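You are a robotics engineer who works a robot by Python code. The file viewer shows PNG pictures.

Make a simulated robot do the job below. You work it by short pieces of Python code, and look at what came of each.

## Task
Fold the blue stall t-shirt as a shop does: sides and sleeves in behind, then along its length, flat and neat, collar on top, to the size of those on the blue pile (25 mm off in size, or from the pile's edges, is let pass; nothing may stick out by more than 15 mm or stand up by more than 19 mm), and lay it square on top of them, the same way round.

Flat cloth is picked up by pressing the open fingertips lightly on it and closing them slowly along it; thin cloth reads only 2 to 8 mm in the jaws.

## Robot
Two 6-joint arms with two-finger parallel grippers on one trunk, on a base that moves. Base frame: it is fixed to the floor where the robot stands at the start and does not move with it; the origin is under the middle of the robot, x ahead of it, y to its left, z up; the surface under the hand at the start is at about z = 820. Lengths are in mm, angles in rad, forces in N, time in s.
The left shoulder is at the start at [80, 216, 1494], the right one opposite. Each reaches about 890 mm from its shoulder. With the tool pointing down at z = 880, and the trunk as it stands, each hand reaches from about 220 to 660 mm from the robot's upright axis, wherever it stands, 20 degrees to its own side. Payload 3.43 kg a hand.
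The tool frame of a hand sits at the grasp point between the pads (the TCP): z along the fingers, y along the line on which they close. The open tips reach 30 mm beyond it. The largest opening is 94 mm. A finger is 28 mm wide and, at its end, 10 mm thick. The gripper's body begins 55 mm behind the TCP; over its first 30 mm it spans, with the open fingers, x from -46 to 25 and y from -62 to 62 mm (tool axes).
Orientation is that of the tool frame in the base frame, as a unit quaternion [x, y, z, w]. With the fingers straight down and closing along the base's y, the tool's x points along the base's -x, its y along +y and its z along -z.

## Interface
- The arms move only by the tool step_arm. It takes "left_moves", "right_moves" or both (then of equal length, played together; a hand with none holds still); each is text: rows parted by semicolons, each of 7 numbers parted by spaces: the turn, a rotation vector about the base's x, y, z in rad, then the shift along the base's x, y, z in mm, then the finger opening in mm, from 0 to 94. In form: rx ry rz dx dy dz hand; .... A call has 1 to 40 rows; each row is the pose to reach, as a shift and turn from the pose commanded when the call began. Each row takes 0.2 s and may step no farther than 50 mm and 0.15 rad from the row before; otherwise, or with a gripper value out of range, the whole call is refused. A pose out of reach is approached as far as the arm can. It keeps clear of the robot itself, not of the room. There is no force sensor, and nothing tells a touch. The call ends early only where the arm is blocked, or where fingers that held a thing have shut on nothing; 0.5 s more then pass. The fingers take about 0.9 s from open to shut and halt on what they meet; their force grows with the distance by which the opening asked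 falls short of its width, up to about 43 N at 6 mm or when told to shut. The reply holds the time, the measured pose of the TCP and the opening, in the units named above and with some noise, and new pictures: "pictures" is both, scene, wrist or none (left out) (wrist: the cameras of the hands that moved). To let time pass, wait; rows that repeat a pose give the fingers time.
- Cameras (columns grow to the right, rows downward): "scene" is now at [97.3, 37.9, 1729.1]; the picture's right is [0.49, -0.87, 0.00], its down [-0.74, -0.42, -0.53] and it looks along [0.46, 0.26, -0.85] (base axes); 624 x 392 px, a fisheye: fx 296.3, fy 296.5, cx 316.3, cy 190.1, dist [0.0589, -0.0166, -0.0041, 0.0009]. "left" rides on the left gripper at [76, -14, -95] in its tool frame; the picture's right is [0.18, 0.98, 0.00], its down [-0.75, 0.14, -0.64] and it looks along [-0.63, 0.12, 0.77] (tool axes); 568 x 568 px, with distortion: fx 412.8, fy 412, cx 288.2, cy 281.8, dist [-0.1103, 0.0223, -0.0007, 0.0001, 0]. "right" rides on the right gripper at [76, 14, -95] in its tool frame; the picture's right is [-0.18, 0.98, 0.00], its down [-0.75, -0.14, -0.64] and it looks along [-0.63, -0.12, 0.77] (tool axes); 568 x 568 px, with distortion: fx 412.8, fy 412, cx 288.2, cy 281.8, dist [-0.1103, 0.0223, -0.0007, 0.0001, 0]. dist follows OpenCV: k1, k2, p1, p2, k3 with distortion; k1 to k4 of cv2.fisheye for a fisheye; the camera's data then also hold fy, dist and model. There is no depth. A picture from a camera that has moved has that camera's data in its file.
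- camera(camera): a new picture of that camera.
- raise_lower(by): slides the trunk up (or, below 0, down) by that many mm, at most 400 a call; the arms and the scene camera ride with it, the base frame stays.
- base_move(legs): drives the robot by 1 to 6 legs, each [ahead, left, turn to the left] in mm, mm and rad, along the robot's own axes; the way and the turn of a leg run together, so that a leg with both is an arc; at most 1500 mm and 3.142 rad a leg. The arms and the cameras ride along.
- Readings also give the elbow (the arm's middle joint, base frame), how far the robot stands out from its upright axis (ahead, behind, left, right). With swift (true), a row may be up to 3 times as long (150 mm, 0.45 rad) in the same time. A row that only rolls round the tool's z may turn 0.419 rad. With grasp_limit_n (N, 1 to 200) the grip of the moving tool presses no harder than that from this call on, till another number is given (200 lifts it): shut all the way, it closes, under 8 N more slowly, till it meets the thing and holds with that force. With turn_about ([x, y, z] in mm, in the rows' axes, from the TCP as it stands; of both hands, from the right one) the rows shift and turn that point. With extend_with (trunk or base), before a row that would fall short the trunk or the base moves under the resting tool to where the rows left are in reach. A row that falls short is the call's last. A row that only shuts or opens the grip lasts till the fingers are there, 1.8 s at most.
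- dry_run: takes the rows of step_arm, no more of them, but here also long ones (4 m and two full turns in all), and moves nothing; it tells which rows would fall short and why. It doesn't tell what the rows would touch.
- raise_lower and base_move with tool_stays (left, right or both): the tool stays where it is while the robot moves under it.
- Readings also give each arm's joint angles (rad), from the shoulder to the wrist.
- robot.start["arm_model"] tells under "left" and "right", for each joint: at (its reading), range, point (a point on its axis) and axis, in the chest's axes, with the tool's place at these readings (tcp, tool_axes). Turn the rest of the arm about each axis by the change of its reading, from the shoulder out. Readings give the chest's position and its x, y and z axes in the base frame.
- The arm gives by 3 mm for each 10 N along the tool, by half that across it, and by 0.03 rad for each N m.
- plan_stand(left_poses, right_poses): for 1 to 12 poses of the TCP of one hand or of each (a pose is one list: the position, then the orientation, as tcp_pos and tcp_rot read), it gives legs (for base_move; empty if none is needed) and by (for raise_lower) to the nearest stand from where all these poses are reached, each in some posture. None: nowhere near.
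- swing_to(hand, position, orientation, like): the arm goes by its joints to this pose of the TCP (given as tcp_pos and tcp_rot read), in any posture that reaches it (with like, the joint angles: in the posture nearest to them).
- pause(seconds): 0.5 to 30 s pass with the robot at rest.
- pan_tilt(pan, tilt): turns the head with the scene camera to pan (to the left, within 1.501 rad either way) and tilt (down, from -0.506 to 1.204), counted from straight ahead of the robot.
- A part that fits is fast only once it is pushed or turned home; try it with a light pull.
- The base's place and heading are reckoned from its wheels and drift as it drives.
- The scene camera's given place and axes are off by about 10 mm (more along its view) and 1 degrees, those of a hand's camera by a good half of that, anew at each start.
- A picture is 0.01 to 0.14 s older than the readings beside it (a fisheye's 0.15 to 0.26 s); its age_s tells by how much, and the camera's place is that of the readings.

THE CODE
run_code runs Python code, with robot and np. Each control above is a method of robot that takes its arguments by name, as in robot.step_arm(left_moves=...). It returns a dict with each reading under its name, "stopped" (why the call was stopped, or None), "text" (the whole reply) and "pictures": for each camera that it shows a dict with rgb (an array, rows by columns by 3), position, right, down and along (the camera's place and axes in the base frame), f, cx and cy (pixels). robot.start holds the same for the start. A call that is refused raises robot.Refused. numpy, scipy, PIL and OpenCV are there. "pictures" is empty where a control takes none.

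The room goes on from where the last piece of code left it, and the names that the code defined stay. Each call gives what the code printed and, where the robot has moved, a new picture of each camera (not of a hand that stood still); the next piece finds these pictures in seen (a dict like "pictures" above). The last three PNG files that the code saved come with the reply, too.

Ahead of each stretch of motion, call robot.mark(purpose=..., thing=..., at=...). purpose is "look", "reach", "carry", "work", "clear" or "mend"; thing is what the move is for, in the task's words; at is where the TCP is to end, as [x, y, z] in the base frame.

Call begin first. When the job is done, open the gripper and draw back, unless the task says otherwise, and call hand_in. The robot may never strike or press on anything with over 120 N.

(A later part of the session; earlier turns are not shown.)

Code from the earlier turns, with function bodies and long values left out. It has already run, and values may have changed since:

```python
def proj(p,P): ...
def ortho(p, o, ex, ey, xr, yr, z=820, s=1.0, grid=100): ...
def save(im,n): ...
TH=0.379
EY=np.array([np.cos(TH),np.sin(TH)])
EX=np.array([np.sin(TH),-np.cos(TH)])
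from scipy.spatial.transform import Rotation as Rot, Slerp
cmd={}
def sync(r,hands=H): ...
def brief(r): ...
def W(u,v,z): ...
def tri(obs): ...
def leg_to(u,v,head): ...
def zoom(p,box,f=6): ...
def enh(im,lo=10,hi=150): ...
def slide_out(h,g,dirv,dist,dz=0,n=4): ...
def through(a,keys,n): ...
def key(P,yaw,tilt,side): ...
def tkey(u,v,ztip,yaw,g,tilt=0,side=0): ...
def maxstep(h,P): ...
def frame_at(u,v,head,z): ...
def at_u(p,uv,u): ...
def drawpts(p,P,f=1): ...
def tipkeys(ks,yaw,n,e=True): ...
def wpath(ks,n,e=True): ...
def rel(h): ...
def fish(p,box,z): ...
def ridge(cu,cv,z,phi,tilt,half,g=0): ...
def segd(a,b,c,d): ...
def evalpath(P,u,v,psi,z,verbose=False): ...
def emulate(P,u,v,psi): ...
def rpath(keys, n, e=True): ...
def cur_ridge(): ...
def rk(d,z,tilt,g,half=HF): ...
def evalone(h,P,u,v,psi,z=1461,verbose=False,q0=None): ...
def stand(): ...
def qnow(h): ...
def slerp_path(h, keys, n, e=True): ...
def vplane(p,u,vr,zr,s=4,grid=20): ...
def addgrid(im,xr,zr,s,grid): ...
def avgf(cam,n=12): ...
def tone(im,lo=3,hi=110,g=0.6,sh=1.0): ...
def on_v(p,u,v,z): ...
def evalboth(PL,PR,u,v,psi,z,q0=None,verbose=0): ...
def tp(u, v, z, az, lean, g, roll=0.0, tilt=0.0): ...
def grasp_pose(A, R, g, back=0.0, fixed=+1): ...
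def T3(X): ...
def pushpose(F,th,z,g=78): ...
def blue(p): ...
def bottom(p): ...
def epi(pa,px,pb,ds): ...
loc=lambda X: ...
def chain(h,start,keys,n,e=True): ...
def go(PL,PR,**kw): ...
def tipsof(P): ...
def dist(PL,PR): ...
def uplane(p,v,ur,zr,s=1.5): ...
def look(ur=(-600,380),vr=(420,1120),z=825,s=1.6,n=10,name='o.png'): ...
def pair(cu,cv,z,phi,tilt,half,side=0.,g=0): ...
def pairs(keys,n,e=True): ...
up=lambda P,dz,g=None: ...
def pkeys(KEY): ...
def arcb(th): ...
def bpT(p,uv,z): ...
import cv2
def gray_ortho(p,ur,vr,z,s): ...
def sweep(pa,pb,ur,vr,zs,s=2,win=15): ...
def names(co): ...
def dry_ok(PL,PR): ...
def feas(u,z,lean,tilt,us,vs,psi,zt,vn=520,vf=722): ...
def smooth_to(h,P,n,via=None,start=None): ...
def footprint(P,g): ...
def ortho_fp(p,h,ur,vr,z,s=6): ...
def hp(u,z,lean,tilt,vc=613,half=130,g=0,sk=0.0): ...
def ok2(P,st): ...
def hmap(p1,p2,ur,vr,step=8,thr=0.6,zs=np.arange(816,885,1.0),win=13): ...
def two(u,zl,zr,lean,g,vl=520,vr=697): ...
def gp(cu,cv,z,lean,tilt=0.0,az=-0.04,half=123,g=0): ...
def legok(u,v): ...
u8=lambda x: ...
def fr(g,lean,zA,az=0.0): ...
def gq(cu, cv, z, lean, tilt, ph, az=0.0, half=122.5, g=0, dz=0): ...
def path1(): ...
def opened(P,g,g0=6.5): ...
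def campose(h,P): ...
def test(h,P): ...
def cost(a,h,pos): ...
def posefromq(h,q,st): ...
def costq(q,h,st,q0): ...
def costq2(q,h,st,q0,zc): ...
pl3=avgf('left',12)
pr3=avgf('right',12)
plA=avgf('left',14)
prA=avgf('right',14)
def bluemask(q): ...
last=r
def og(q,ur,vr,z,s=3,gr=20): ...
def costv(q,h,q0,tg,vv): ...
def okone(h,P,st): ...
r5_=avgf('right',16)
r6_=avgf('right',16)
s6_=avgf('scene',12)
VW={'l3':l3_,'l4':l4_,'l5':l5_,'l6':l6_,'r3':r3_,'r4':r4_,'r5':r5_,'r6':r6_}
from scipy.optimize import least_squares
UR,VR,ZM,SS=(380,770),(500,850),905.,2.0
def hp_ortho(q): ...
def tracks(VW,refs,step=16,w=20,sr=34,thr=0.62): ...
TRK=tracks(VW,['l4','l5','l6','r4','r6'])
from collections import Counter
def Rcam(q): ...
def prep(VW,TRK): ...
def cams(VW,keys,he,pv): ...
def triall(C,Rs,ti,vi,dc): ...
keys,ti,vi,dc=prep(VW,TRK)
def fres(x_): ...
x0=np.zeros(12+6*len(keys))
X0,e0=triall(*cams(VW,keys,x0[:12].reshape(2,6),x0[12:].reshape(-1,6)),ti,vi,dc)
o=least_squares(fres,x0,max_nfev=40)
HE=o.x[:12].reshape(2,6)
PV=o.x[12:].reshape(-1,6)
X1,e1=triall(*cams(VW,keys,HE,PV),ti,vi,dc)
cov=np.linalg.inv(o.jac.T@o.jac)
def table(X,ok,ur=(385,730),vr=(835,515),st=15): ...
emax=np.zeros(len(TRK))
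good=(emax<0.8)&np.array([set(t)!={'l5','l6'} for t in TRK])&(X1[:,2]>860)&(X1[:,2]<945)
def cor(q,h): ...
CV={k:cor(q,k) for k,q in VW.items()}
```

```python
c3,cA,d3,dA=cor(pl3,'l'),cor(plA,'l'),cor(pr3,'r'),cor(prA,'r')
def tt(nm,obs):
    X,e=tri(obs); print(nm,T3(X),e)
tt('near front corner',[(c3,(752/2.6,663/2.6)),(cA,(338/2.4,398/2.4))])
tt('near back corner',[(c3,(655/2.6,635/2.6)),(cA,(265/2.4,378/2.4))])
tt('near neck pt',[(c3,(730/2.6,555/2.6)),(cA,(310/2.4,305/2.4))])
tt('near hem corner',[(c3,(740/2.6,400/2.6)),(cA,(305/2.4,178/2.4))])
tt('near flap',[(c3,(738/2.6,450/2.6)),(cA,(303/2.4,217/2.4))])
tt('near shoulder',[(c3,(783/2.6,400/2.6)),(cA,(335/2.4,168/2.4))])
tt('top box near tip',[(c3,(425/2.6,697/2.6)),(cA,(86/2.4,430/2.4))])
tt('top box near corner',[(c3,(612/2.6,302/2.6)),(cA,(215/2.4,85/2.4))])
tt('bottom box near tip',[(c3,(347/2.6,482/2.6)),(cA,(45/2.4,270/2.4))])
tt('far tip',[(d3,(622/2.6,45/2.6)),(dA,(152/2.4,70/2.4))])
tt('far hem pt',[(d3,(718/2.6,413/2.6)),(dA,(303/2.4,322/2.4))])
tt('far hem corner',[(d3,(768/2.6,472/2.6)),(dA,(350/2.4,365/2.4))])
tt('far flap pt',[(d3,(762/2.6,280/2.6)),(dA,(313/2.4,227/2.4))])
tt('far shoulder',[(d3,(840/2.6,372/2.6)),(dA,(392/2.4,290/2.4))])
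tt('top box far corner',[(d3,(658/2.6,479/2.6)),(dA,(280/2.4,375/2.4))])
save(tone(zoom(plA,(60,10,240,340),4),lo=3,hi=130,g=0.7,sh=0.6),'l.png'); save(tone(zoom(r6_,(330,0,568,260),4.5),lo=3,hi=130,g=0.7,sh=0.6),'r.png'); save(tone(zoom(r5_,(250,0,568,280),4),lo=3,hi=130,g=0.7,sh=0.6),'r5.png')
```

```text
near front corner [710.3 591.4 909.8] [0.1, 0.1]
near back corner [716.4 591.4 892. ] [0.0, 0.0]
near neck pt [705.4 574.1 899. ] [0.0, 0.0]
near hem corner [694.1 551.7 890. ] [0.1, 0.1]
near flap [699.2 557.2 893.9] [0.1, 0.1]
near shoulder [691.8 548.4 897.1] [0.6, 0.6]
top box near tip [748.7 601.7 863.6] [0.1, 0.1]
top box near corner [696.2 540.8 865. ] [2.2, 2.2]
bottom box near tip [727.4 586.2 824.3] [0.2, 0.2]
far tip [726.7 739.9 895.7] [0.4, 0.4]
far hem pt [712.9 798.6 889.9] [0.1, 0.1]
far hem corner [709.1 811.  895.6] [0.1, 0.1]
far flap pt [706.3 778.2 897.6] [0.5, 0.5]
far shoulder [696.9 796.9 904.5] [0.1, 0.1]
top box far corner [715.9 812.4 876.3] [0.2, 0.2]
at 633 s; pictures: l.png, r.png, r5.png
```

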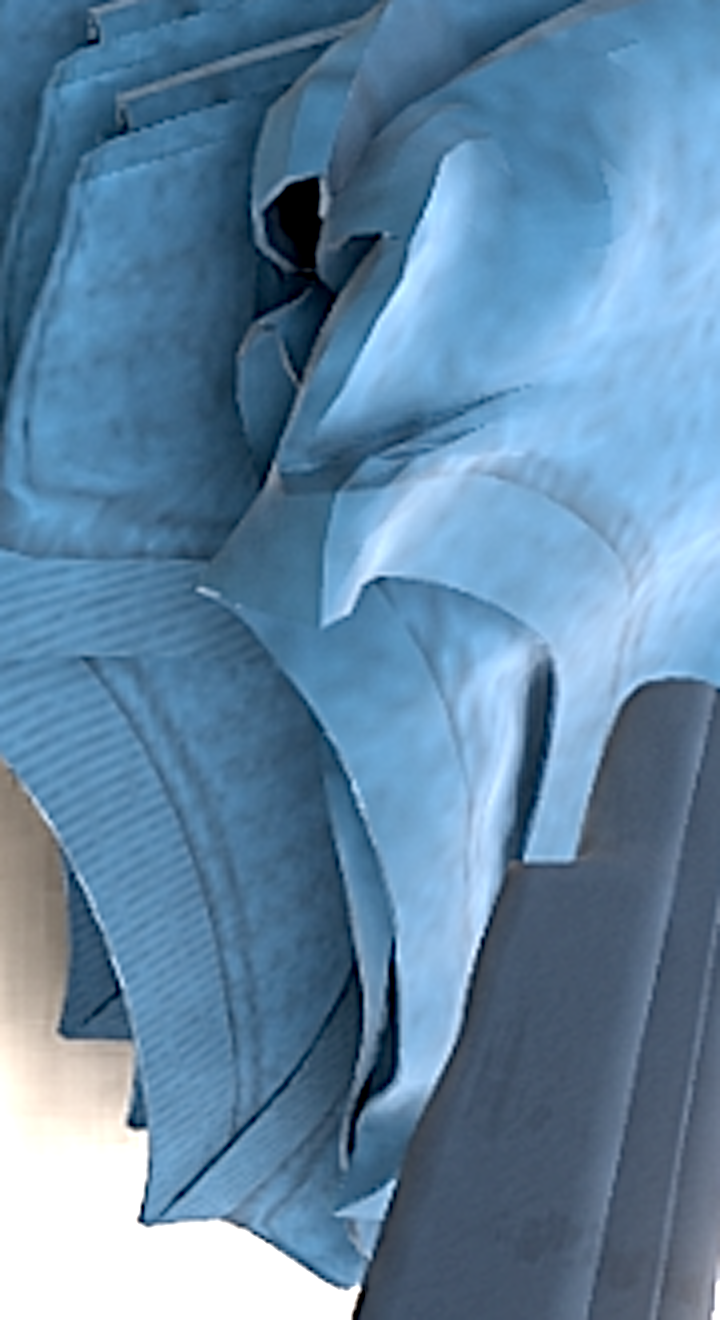

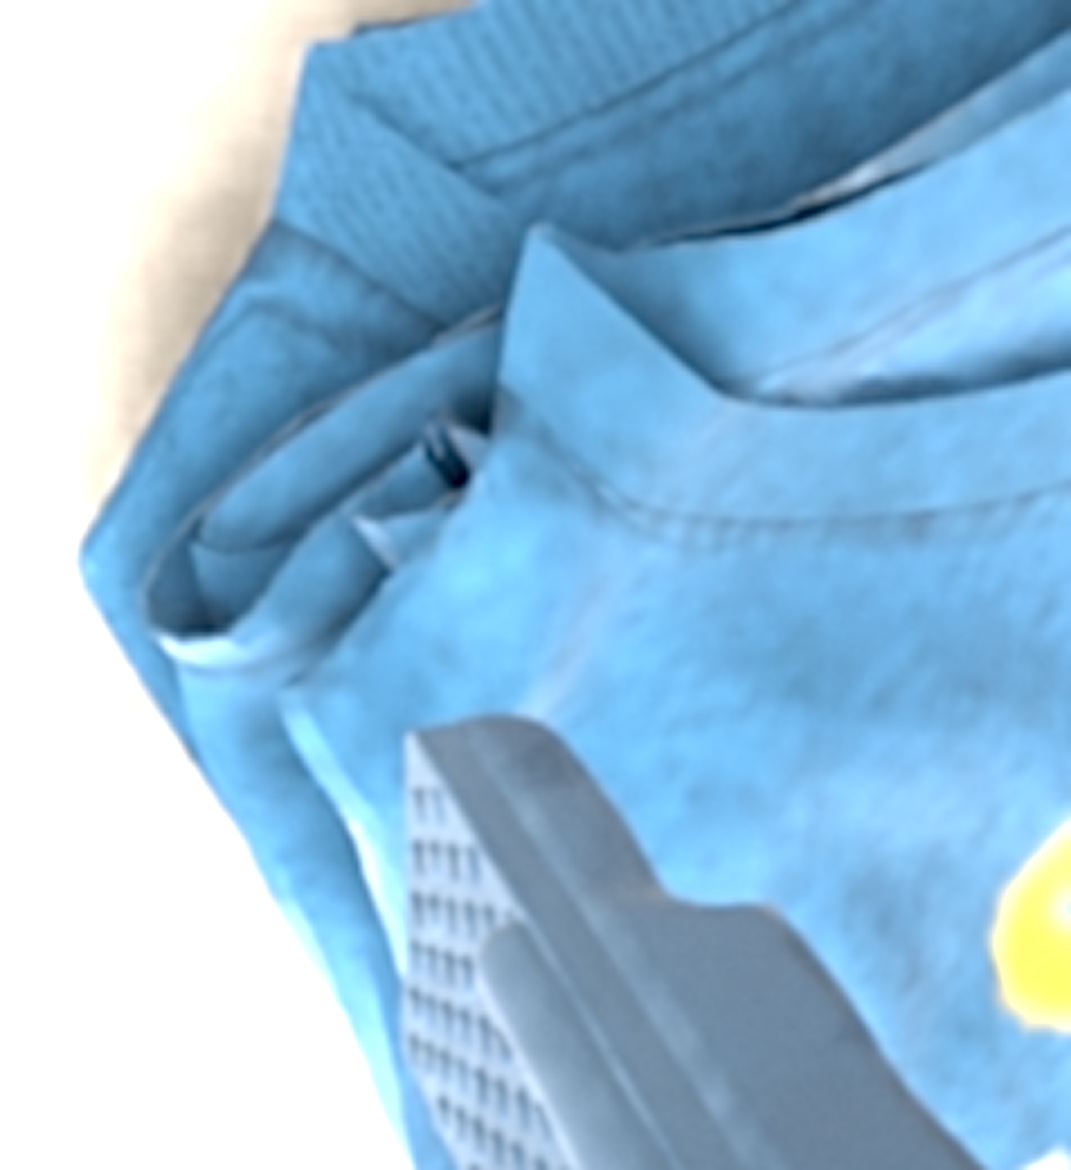

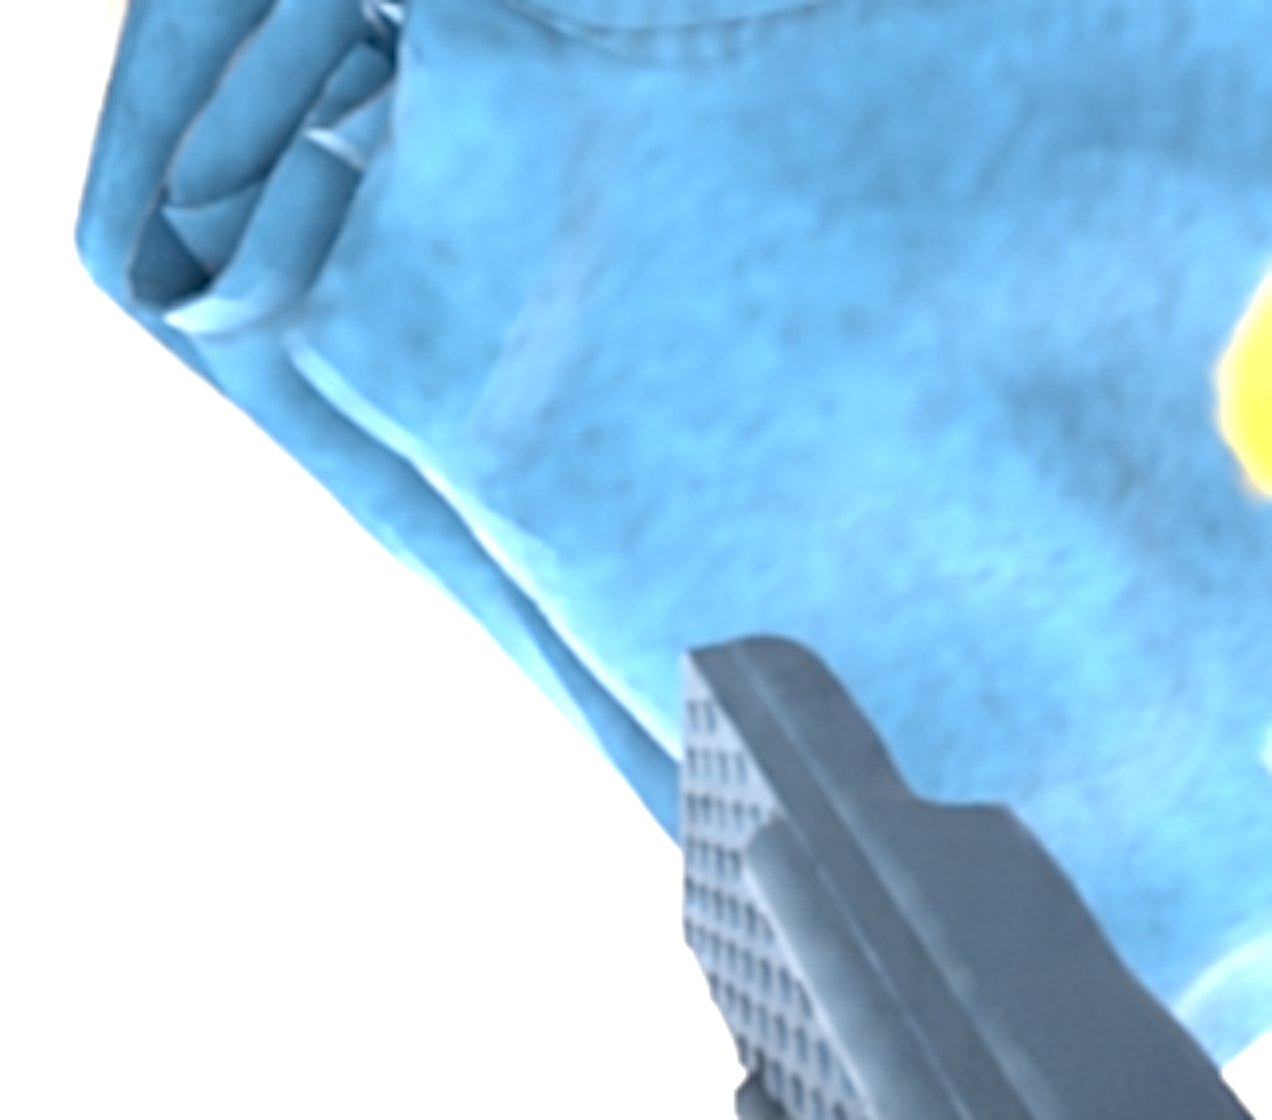

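```python
def lowpad(u,v,z,az,lean,g,tilt=0.):
    # pose whose lower pad's tip edge is at (u,v,z)
    P=tp(u,v,z,az,lean,g,0,tilt); y=P[1].apply([0,1,0]); s=1 if y[2]>0 else -1
    return (P[0]+s*y*g/2,P[1],g)
for st in [(1085,185,0.7,1400),(1085,185,0.6,1400),(1030,170,0.55,1400),(1000,170,0.5,1400),(1100,200,0.7,1400)]:
    for ln in (-1.15,-1.25):
        o=[ok2((lowpad(u,588,z,-0.35,ln,30),lowpad(u+4,742,z,-0.05,ln,30)),st) for u,z in ((697,894),(735,920),(770,900))]
        print(st,ln,[a[0] for a in o],[(k,[a[1][k] for a in o]) for k in ('err','clear','q5','elb','q3min')])
```

```text
(1085, 185, 0.7, 1400) -1.15 [True, False, False] [('err', [0.0, 0.0, 0.0]), ('clear', [153.22, 140.4, 129.43]), ('q5', [0.71, 0.59, 0.55]), ('elb', [211.4, 202.72, 193.77]), ('q3min', [1.22, 1.41, 1.37])]
(1085, 185, 0.7, 1400) -1.25 [True, False, False] [('err', [0.0, 0.0, 0.0]), ('clear', [155.47, 140.65, 130.4]), ('q5', [0.72, 0.61, 0.55]), ('elb', [209.21, 200.48, 191.01]), ('q3min', [1.16, 1.36, 1.29])]
(1085, 185, 0.6, 1400) -1.15 [True, True, False] [('err', [0.0, 0.0, 0.0]), ('clear', [156.28, 144.05, 133.95]), ('q5', [0.69, 0.56, 0.52]), ('elb', [217.89, 210.75, 202.94]), ('q3min', [1.11, 1.32, 1.34])]
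(1085, 185, 0.6, 1400) -1.25 [True, True, False] [('err', [0.0, 0.0, 0.0]), ('clear', [158.98, 144.75, 135.32]), ('q5', [0.69, 0.58, 0.52]), ('elb', [216.1, 208.91, 200.51]), ('q3min', [1.05, 1.27, 1.28])]
(1030, 170, 0.55, 1400) -1.15 [True, False, False] [('err', [0.0, 0.0, 0.0]), ('clear', [140.18, 124.47, 113.77]), ('q5', [0.56, 0.45, 0.41]), ('elb', [210.36, 201.89, 192.64]), ('q3min', [1.16, 1.35, 1.35])]
(1030, 170, 0.55, 1400) -1.25 [True, False, False] [('err', [0.0, 0.0, 0.0]), ('clear', [142.72, 125.18, 115.59]), ('q5', [0.56, 0.45, 0.4]), ('elb', [208.13, 199.48, 189.64]), ('q3min', [1.1, 1.3, 1.28])]
(1000, 170, 0.5, 1400) -1.15 [True, False, False] [('err', [0.0, 0.0, 0.0]), ('clear', [132.02, 115.75, 104.89]), ('q5', [0.48, 0.37, 0.33]), ('elb', [207.68, 198.87, 189.11]), ('q3min', [1.19, 1.37, 1.35])]
(1000, 170, 0.5, 1400) -1.25 [False, False, False] [('err', [0.0, 0.0, 0.0]), ('clear', [134.64, 116.51, 106.38]), ('q5', [0.48, 0.37, 0.33]), ('elb', [205.3, 196.29, 185.9]), ('q3min', [1.12, 1.31, 1.26])]
(1100, 200, 0.7, 1400) -1.15 [True, True, False] [('err', [0.0, 0.0, 0.0]), ('clear', [159.76, 148.31, 138.09]), ('q5', [0.74, 0.62, 0.57]), ('elb', [214.53, 207.09, 199.04]), ('q3min', [1.22, 1.42, 1.43])]
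(1100, 200, 0.7, 1400) -1.25 [True, False, False] [('err', [0.0, 0.0, 0.0]), ('clear', [161.88, 149.07, 138.85]), ('q5', [0.75, 0.63, 0.57]), ('elb', [212.66, 205.28, 196.61]), ('q3min', [1.16, 1.37, 1.36])]
at 633 s; pictures: none, as the robot has not moved
```

```python
l1=leg_to(900,166,TH+0.53)
sv=dict(last); x_,y_=W(900,166,0)[:2]; last=dict(last); last['robot x, y, heading']=[x_,y_,TH+0.53]; l2=leg_to(1095,186,TH+0.58); last=sv
robot.mark(purpose='mend',thing='collar of the blue t-shirt, whose top half lies short',at=[float(a) for a in W(790,742,925)])
r=robot.base_move(legs=[l1,l2]); last=r; sync(r); brief(r); print(r['stopped'],stand())
S=stand()
PG=(lowpad(758,566,900,-0.35,-1.25,32),lowpad(765,739,903,-0.05,-1.25,32))
PL=smooth_to('left',up(PG[0],100),16); PR=smooth_to('right',up(PG[1],100),16)
print(evalboth(PL,PR,*S,verbose=4)[0],maxstep('left',PL),maxstep('right',PR),dry_ok(PL,PR))
p=avgf('scene',12)
ur=(330,800); vr=(480,900)
save(addgrid(tone(ortho(p,(0,0),EX,EY,ur,vr,z=900,s=2.5,grid=0),lo=10,hi=190,g=0.7,sh=0.8),ur,vr,2.5,50),'o.png')
```

```text
t 636.9 stopped None chest z 1500.8 base [580.2, -945.0, 0.955]
  left uvz [ 875.6  530.8 1055.7] grip 90.2 err [0. 0. 0.] rot err 0.000 q [-0.6   0.07  1.98 -0.   -1.9  -1.15] elb z 1142.0
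  right uvz [1095.9  826.1 1049.4] grip 90.4 err [0. 0. 0.] rot err 0.000 q [ 0.35  0.39  1.53  0.16 -1.96 -0.91] elb z 1179.0
None (np.float64(1092.6072992286074), np.float64(189.384079775382), 0.576, 1500.8)
0 [-0.61  0.06  2.   -0.04 -1.87 -1.13] [ 0.34  0.39  1.52  0.2  -1.96 -0.85] [0, 0] 313
4 [-0.69 -0.02  2.01 -0.31 -1.68 -0.95] [ 0.3   0.38  1.46  0.49 -1.88 -0.49] [0, 0] 288
8 [-0.79 -0.06  1.89 -0.71 -1.49 -0.59] [ 0.21  0.32  1.39  0.81 -1.58 -0.11] [0, 0] 240
12 [-0.84 -0.02  1.65 -1.09 -1.45 -0.19] [ 0.07  0.25  1.32  1.08 -1.16  0.1 ] [0, 0] 188
15 [-0.84  0.03  1.49 -1.25 -1.47  0.01] [-0.03  0.23  1.25  1.23 -0.92  0.14] [0, 0] 157
{'err': 0.0, 'clear': 157.07, 'q5': 0.05, 'q5min': 0.92, 'elb': 211.57, 'q3min': 1.25, 'q3max': 2.01, 'q4': 1.25, 'q6': 1.13, 'dq': 0.11} (np.float64(8.3), 0.11) (np.float64(25.7), 0.127) (True, 'every row is in reach\nevery row is in reach')
at 637 s; pictures: scene, right, left, o.png
```

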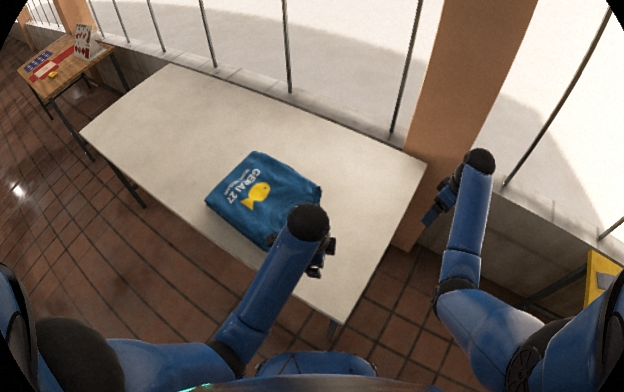

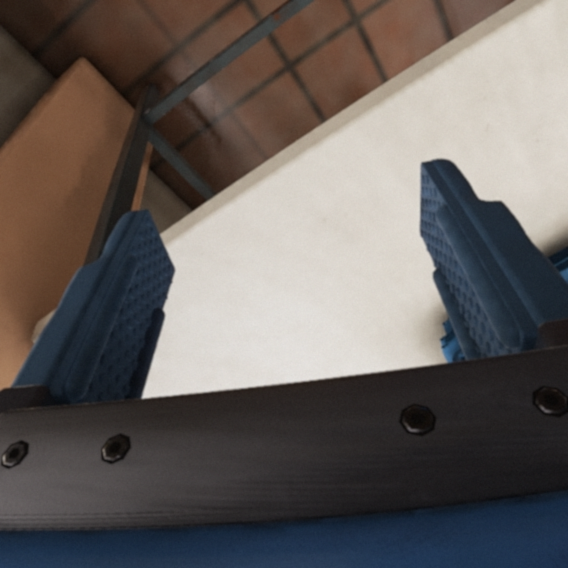

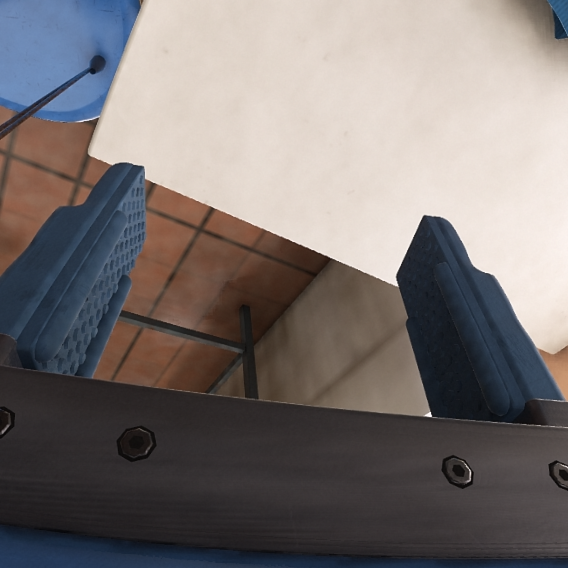

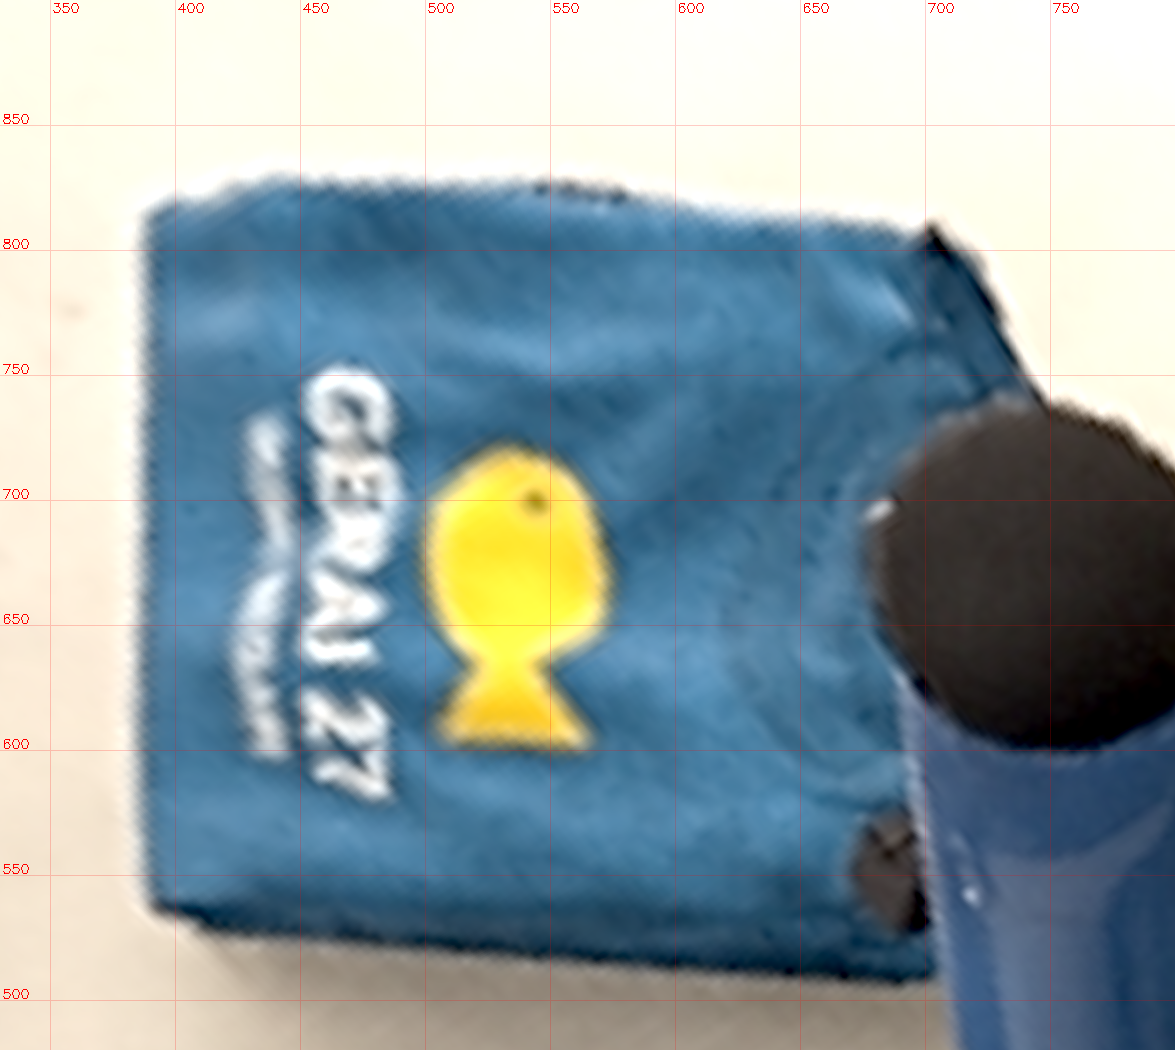

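```python
robot.mark(purpose='reach',thing='collar tips of the blue t-shirt',at=[float(a) for a in PG[1][0]])
r=go(PL,PR); la=cor(avgf('left',12),'l'); ra=cor(avgf('right',12),'r')
r=robot.raise_lower(by=-100); last=r; sync(r); brief(r)
lb=cor(avgf('left',12),'l'); rb=cor(avgf('right',12),'r'); sb=avgf('scene',12)
save(np.hstack([tone(zoom(q,(0,0,480,400),1.8),lo=3,hi=130,g=0.7,sh=0.6) for q in (la,lb)]),'l.png')
save(np.hstack([tone(zoom(q,(0,0,480,400),1.8),lo=3,hi=130,g=0.7,sh=0.6) for q in (ra,rb)]),'r.png')
```

```text
every row is in reach
t 641.2 stopped None chest z 1500.8 base [580.1, -944.7, 0.955]
  left uvz [ 777.7  558.2 1024.1] grip 32.9 err [-0.7  2.2 -0.5] rot err 0.006 q [-0.83  0.04  1.49 -1.26 -1.47  0.02] elb z 1140.0
  right uvz [ 788.1  737.9 1028.1] grip 32.4 err [-0.1  0.3  0.5] rot err 0.003 q [-0.03  0.23  1.25  1.23 -0.92  0.14] elb z 1157.0
t 643.0 stopped None chest z 1400.6 base [580.1, -944.7, 0.955]
  left uvz [778.2 557.5 924.7] grip 32.9 err [0. 0. 0.] rot err 0.000 q [-0.84  0.04  1.49 -1.26 -1.47  0.01] elb z 1040.0
  right uvz [788.4 737.8 928.7] grip 32.4 err [0. 0. 0.] rot err 0.000 q [-0.03  0.23  1.25  1.23 -0.93  0.14] elb z 1057.0
at 643 s; pictures: scene, right, left, l.png, r.png
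```

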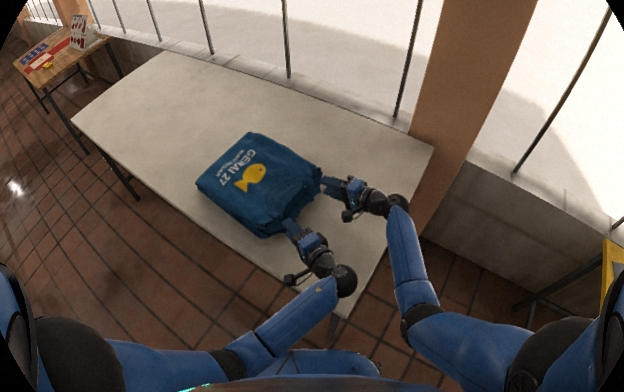

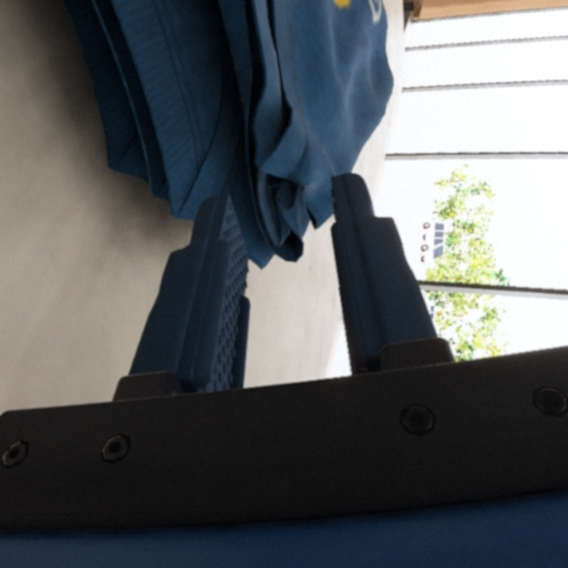

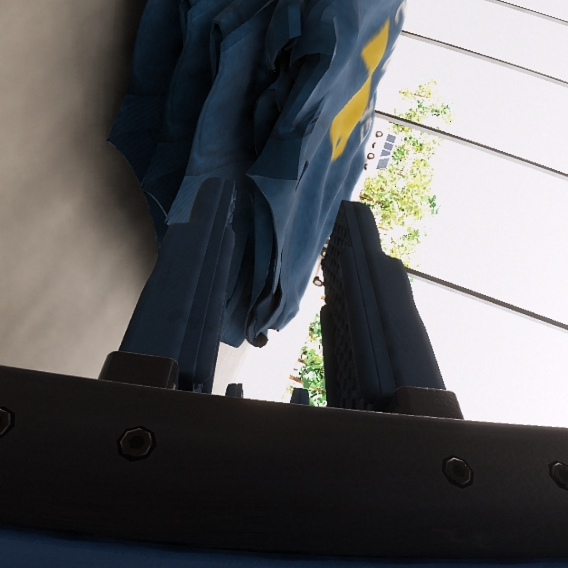

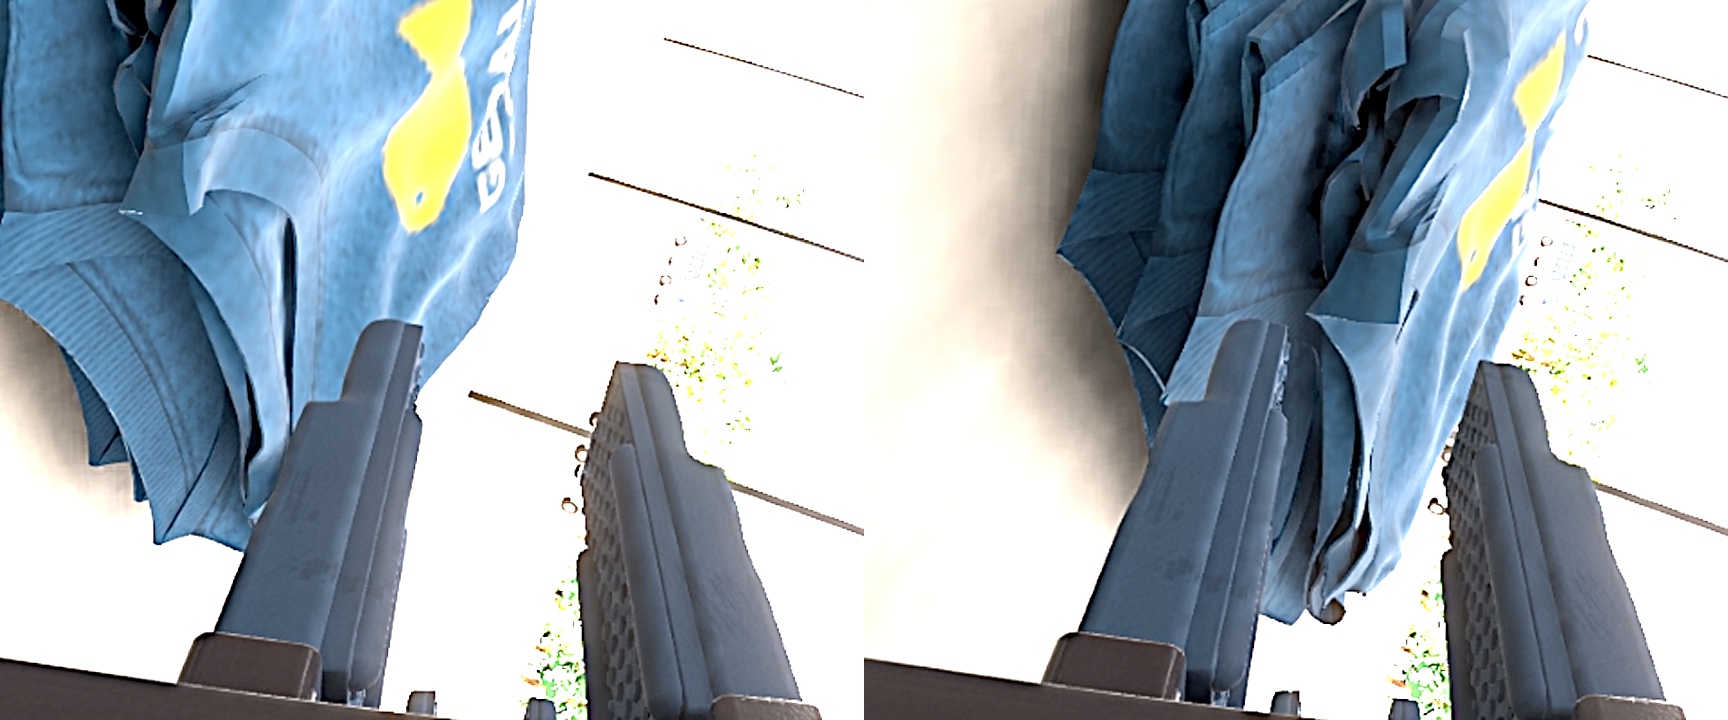

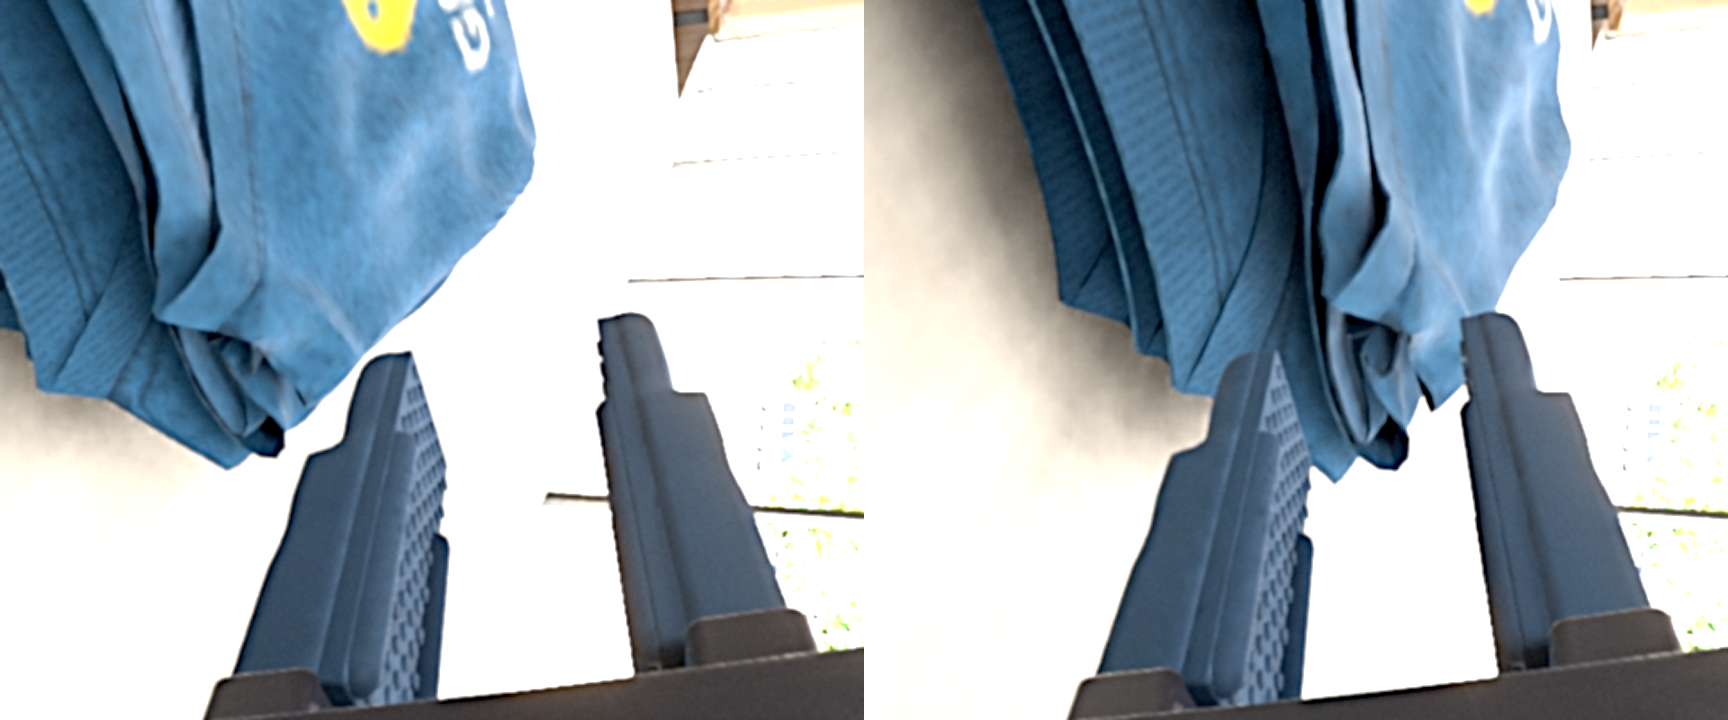

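```python
f=lambda x,y:((x%864)/1.8,y/1.8)
tt('near back corner',[(la,f(120,211)),(lb,f(1309,314))])
tt('near front corner',[(la,f(190,214)),(lb,f(1399,323))])
tt('near neck',[(la,f(147,148)),(lb,f(1347,251))])
tt('near flap',[(la,f(137,64)),(lb,f(1360,165))])
tt('far tip',[(ra,f(159,317)),(rb,f(1334,304))])
tt('far tip 2',[(ra,f(155,268)),(rb,f(1323,262))])
tt('far neck',[(ra,f(218,333)),(rb,f(1410,333))])
tt('far hem pt',[(ra,f(243,438)),(rb,f(1362,444))])
tt('far hem corner',[(ra,f(275,456)),(rb,f(1394,470))])
tt('box far tip',[(ra,f(40,390)),(rb,f(1176,390))])
tt('box far corner',[(ra,f(230,468)),(rb,f(1336,481))])
tt('far tip L/R',[(lb,f(1312,600)),(rb,f(1334,304))])
for h,q in (('left',lb),('right',rb)):
    P=cmd[h]; print(h,T3(q['position']),[ (proj(q,P[0]+P[1].apply([x,y,30]))*1.8+[864,0]).round().tolist() for y in (-16.3,16.3) for x in (14,-14)])
def marks(q,pts,box,s=4):
    im=u8(tone(zoom(q,box,s),lo=3,hi=110,g=0.7,sh=0.6)).copy()
    for X in pts:
        a=(proj(q,X)-box[:2]+0.5)*s; cv2.circle(im,(int(a[0]),int(a[1])),4,(255,0,0),-1)
    return im
save(np.hstack([marks(q,[cmd[h][0]+cmd[h][1].apply([x,y,30]) for y in (-16.3,16.3,-26.3,26.3) for x in (14,-14)],(170,100,390,290)) for h,q in (('left',lb),('right',rb))]),'m.png')
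```

```text
near back corner [712.8 591.8 886.6] [0.1, 0.1]
near front corner [709.8 588.  909.4] [0.0, 0.0]
near neck [700.3 578.9 891.5] [0.5, 0.5]
near flap [693.9 558.5 891.3] [0.6, 0.6]
far tip [726.7 739.  898.4] [0.3, 0.3]
far tip 2 [716.1 730.9 893.6] [2.4, 2.4]
far neck [725.6 746.8 915.7] [1.2, 1.2]
far hem pt [709.8 797.6 886.4] [0.5, 0.5]
far hem corner [708.  808.3 894.2] [0.2, 0.2]
box far tip [750.8 747.2 863.6] [0.1, 0.1]
box far corner [713.4 810.1 875.7] [0.1, 0.1]
far tip L/R [723.9 741.6 894. ] [2.6, 2.6]
left [838.1 455.5 943. ] [[1288.0, 318.0], [1272.0, 443.0], [1465.0, 349.0], [1430.0, 468.0]]
right [871.9 659.3 973. ] [[1274.0, 337.0], [1310.0, 455.0], [1446.0, 307.0], [1464.0, 431.0]]
at 643 s; pictures: m.png
```

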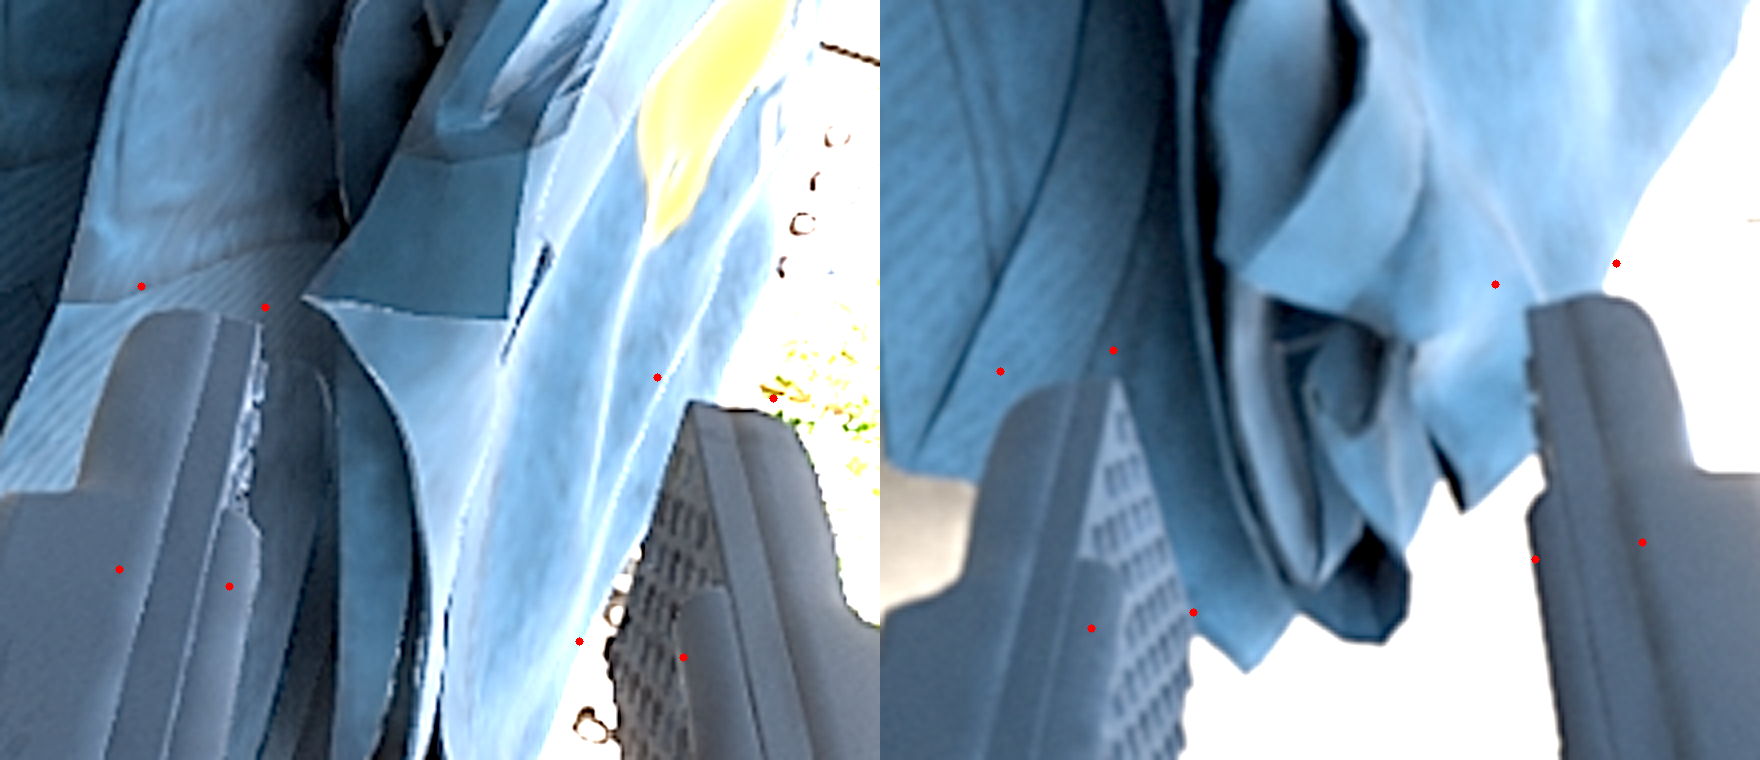

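```python
aR,aL,LN=-0.05,-0.35,-1.25
KR=[lowpad(736,741,891,aR,LN,32),lowpad(714,742,892,aR,LN,32),lowpad(703,743,895,aR,LN,32)]
PR=slerp_path('right',KR,8)
EL=lowpad(728,580,892,aL,LN,32); PL=smooth_to('left',EL,8)
print(evalboth(PL,PR,*stand())[0])
robot.mark(purpose='reach',thing='collar tips of the blue t-shirt',at=[float(a) for a in PR[-1][0]])
r=go(PL,PR)
lc=cor(avgf('left',8),'l'); rc=cor(avgf('right',8),'r')
save(np.hstack([tone(zoom(q,(130,20,430,330),3),lo=3,hi=110,g=0.7,sh=0.6) for q in (lc,rc)]),'m.png')
```

```text
{'err': 0.0, 'clear': 149.54, 'q5': 0.55, 'q5min': 0.79, 'elb': 212.14, 'q3min': 1.02, 'q3max': 1.49, 'q4': 1.3, 'q6': 0.13, 'dq': 0.04}
every row is in reach
t 645.1 stopped None chest z 1400.6 base [580.1, -944.8, 0.955]
  left uvz [750.  572.1 916.2] grip 32.9 err [ 0.1  0.1 -0.4] rot err 0.008 q [-0.75  0.06  1.44 -1.26 -1.38  0.02] elb z 1041.0
  right uvz [725.8 742.  918.8] grip 32.4 err [-0.   0.6 -0.8] rot err 0.006 q [-0.13  0.38  1.01  1.3  -0.79  0.06] elb z 1077.0
at 645 s; pictures: scene, right, left, m.png
```

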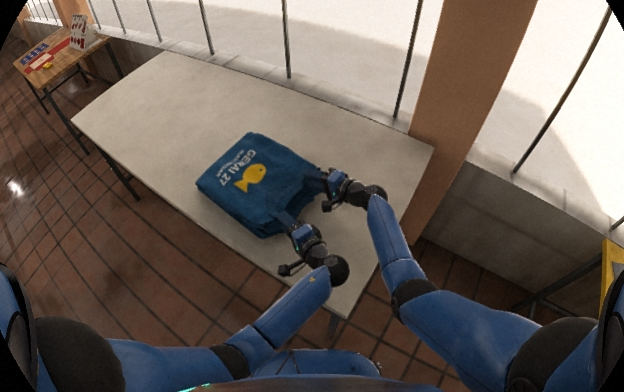

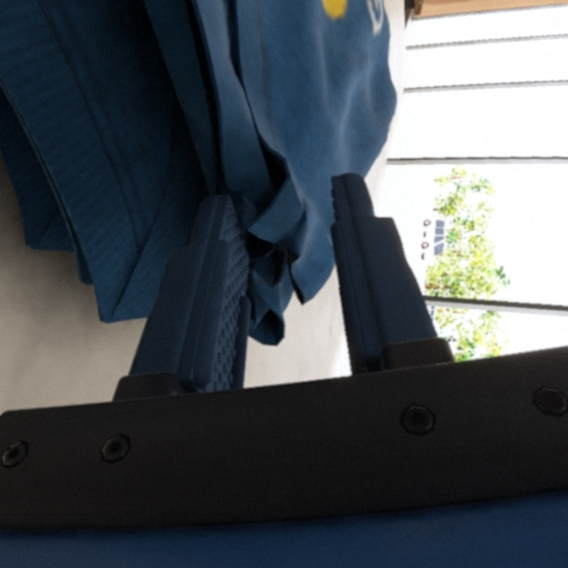

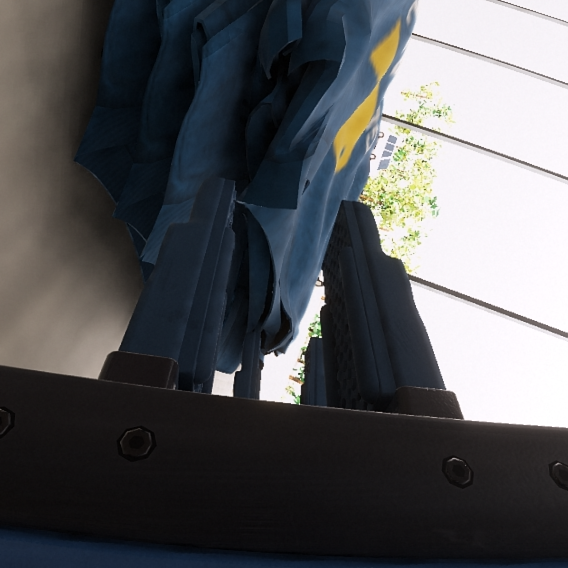

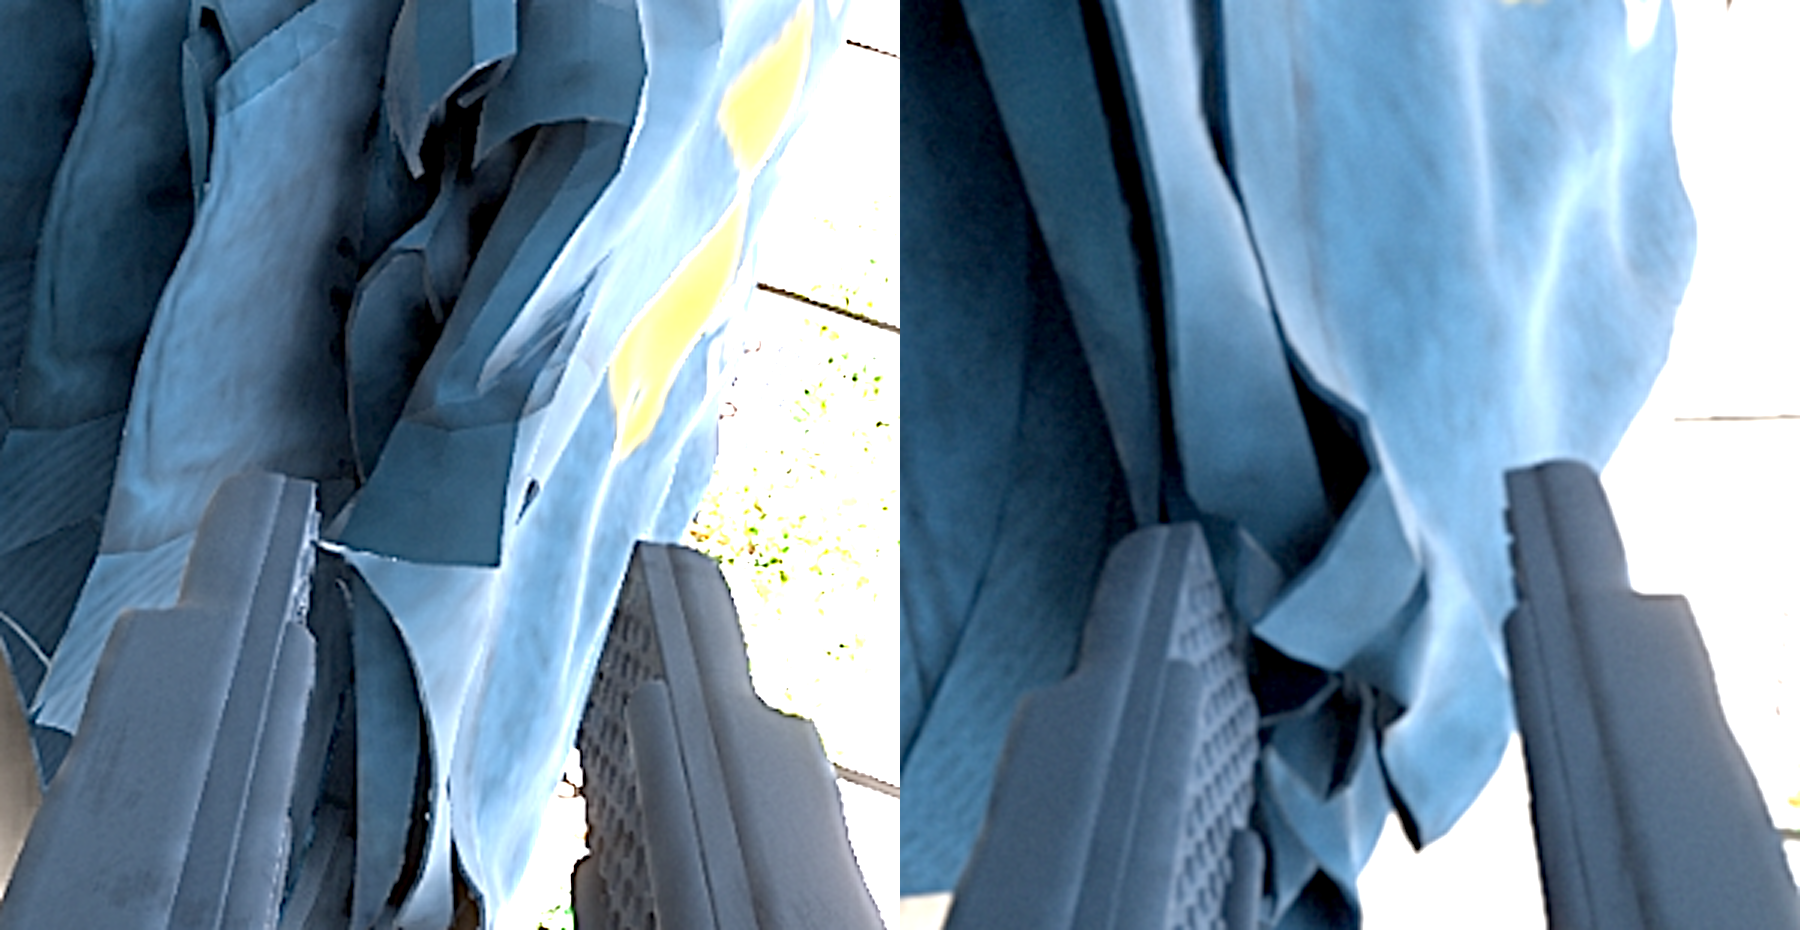

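```python
def closing(u,v,zs,az,lean,g0,gs):
    out=[]; gp_=g0
    for z,g in zip(zs,gs):
        P=lowpad(u,v,z,az,lean,gp_); out.append((P[0],P[1],g)); gp_=max(g,2)
    return out
PR=closing(703,743,[896,897,898,899,900,901,901,901],aR,LN,32,[27,21,15,9,3,0,0,0])
E=lowpad(706,743,912,aR,LN,2); E=(E[0],E[1],0)
PR+=smooth_to('right',E,3,start=PR[-1])
robot.mark(purpose='work',thing='collar tips of the blue t-shirt',at=[float(a) for a in PR[-1][0]])
r=go(None,PR)
ld=cor(avgf('left',8),'l'); rd=cor(avgf('right',8),'r')
save(np.hstack([tone(zoom(q,(130,20,430,330),3),lo=3,hi=110,g=0.7,sh=0.6) for q in (ld,rd)]),'m.png')
```

```text
every row is in reach
t 647.5 stopped None chest z 1400.6 base [580.1, -944.7, 0.955]
  left uvz [750.1 572.  916.1] grip 32.9 err [ 0.  -0.  -0.5] rot err 0.005 q [-0.75  0.06  1.44 -1.26 -1.38  0.02] elb z 1041.0
  right uvz [734.2 741.9 921.7] grip 2.2 err [ 0.3  0.  -0.7] rot err 0.006 q [-0.12  0.35  1.06  1.28 -0.81  0.09] elb z 1074.0
at 648 s; pictures: scene, right, m.png
```

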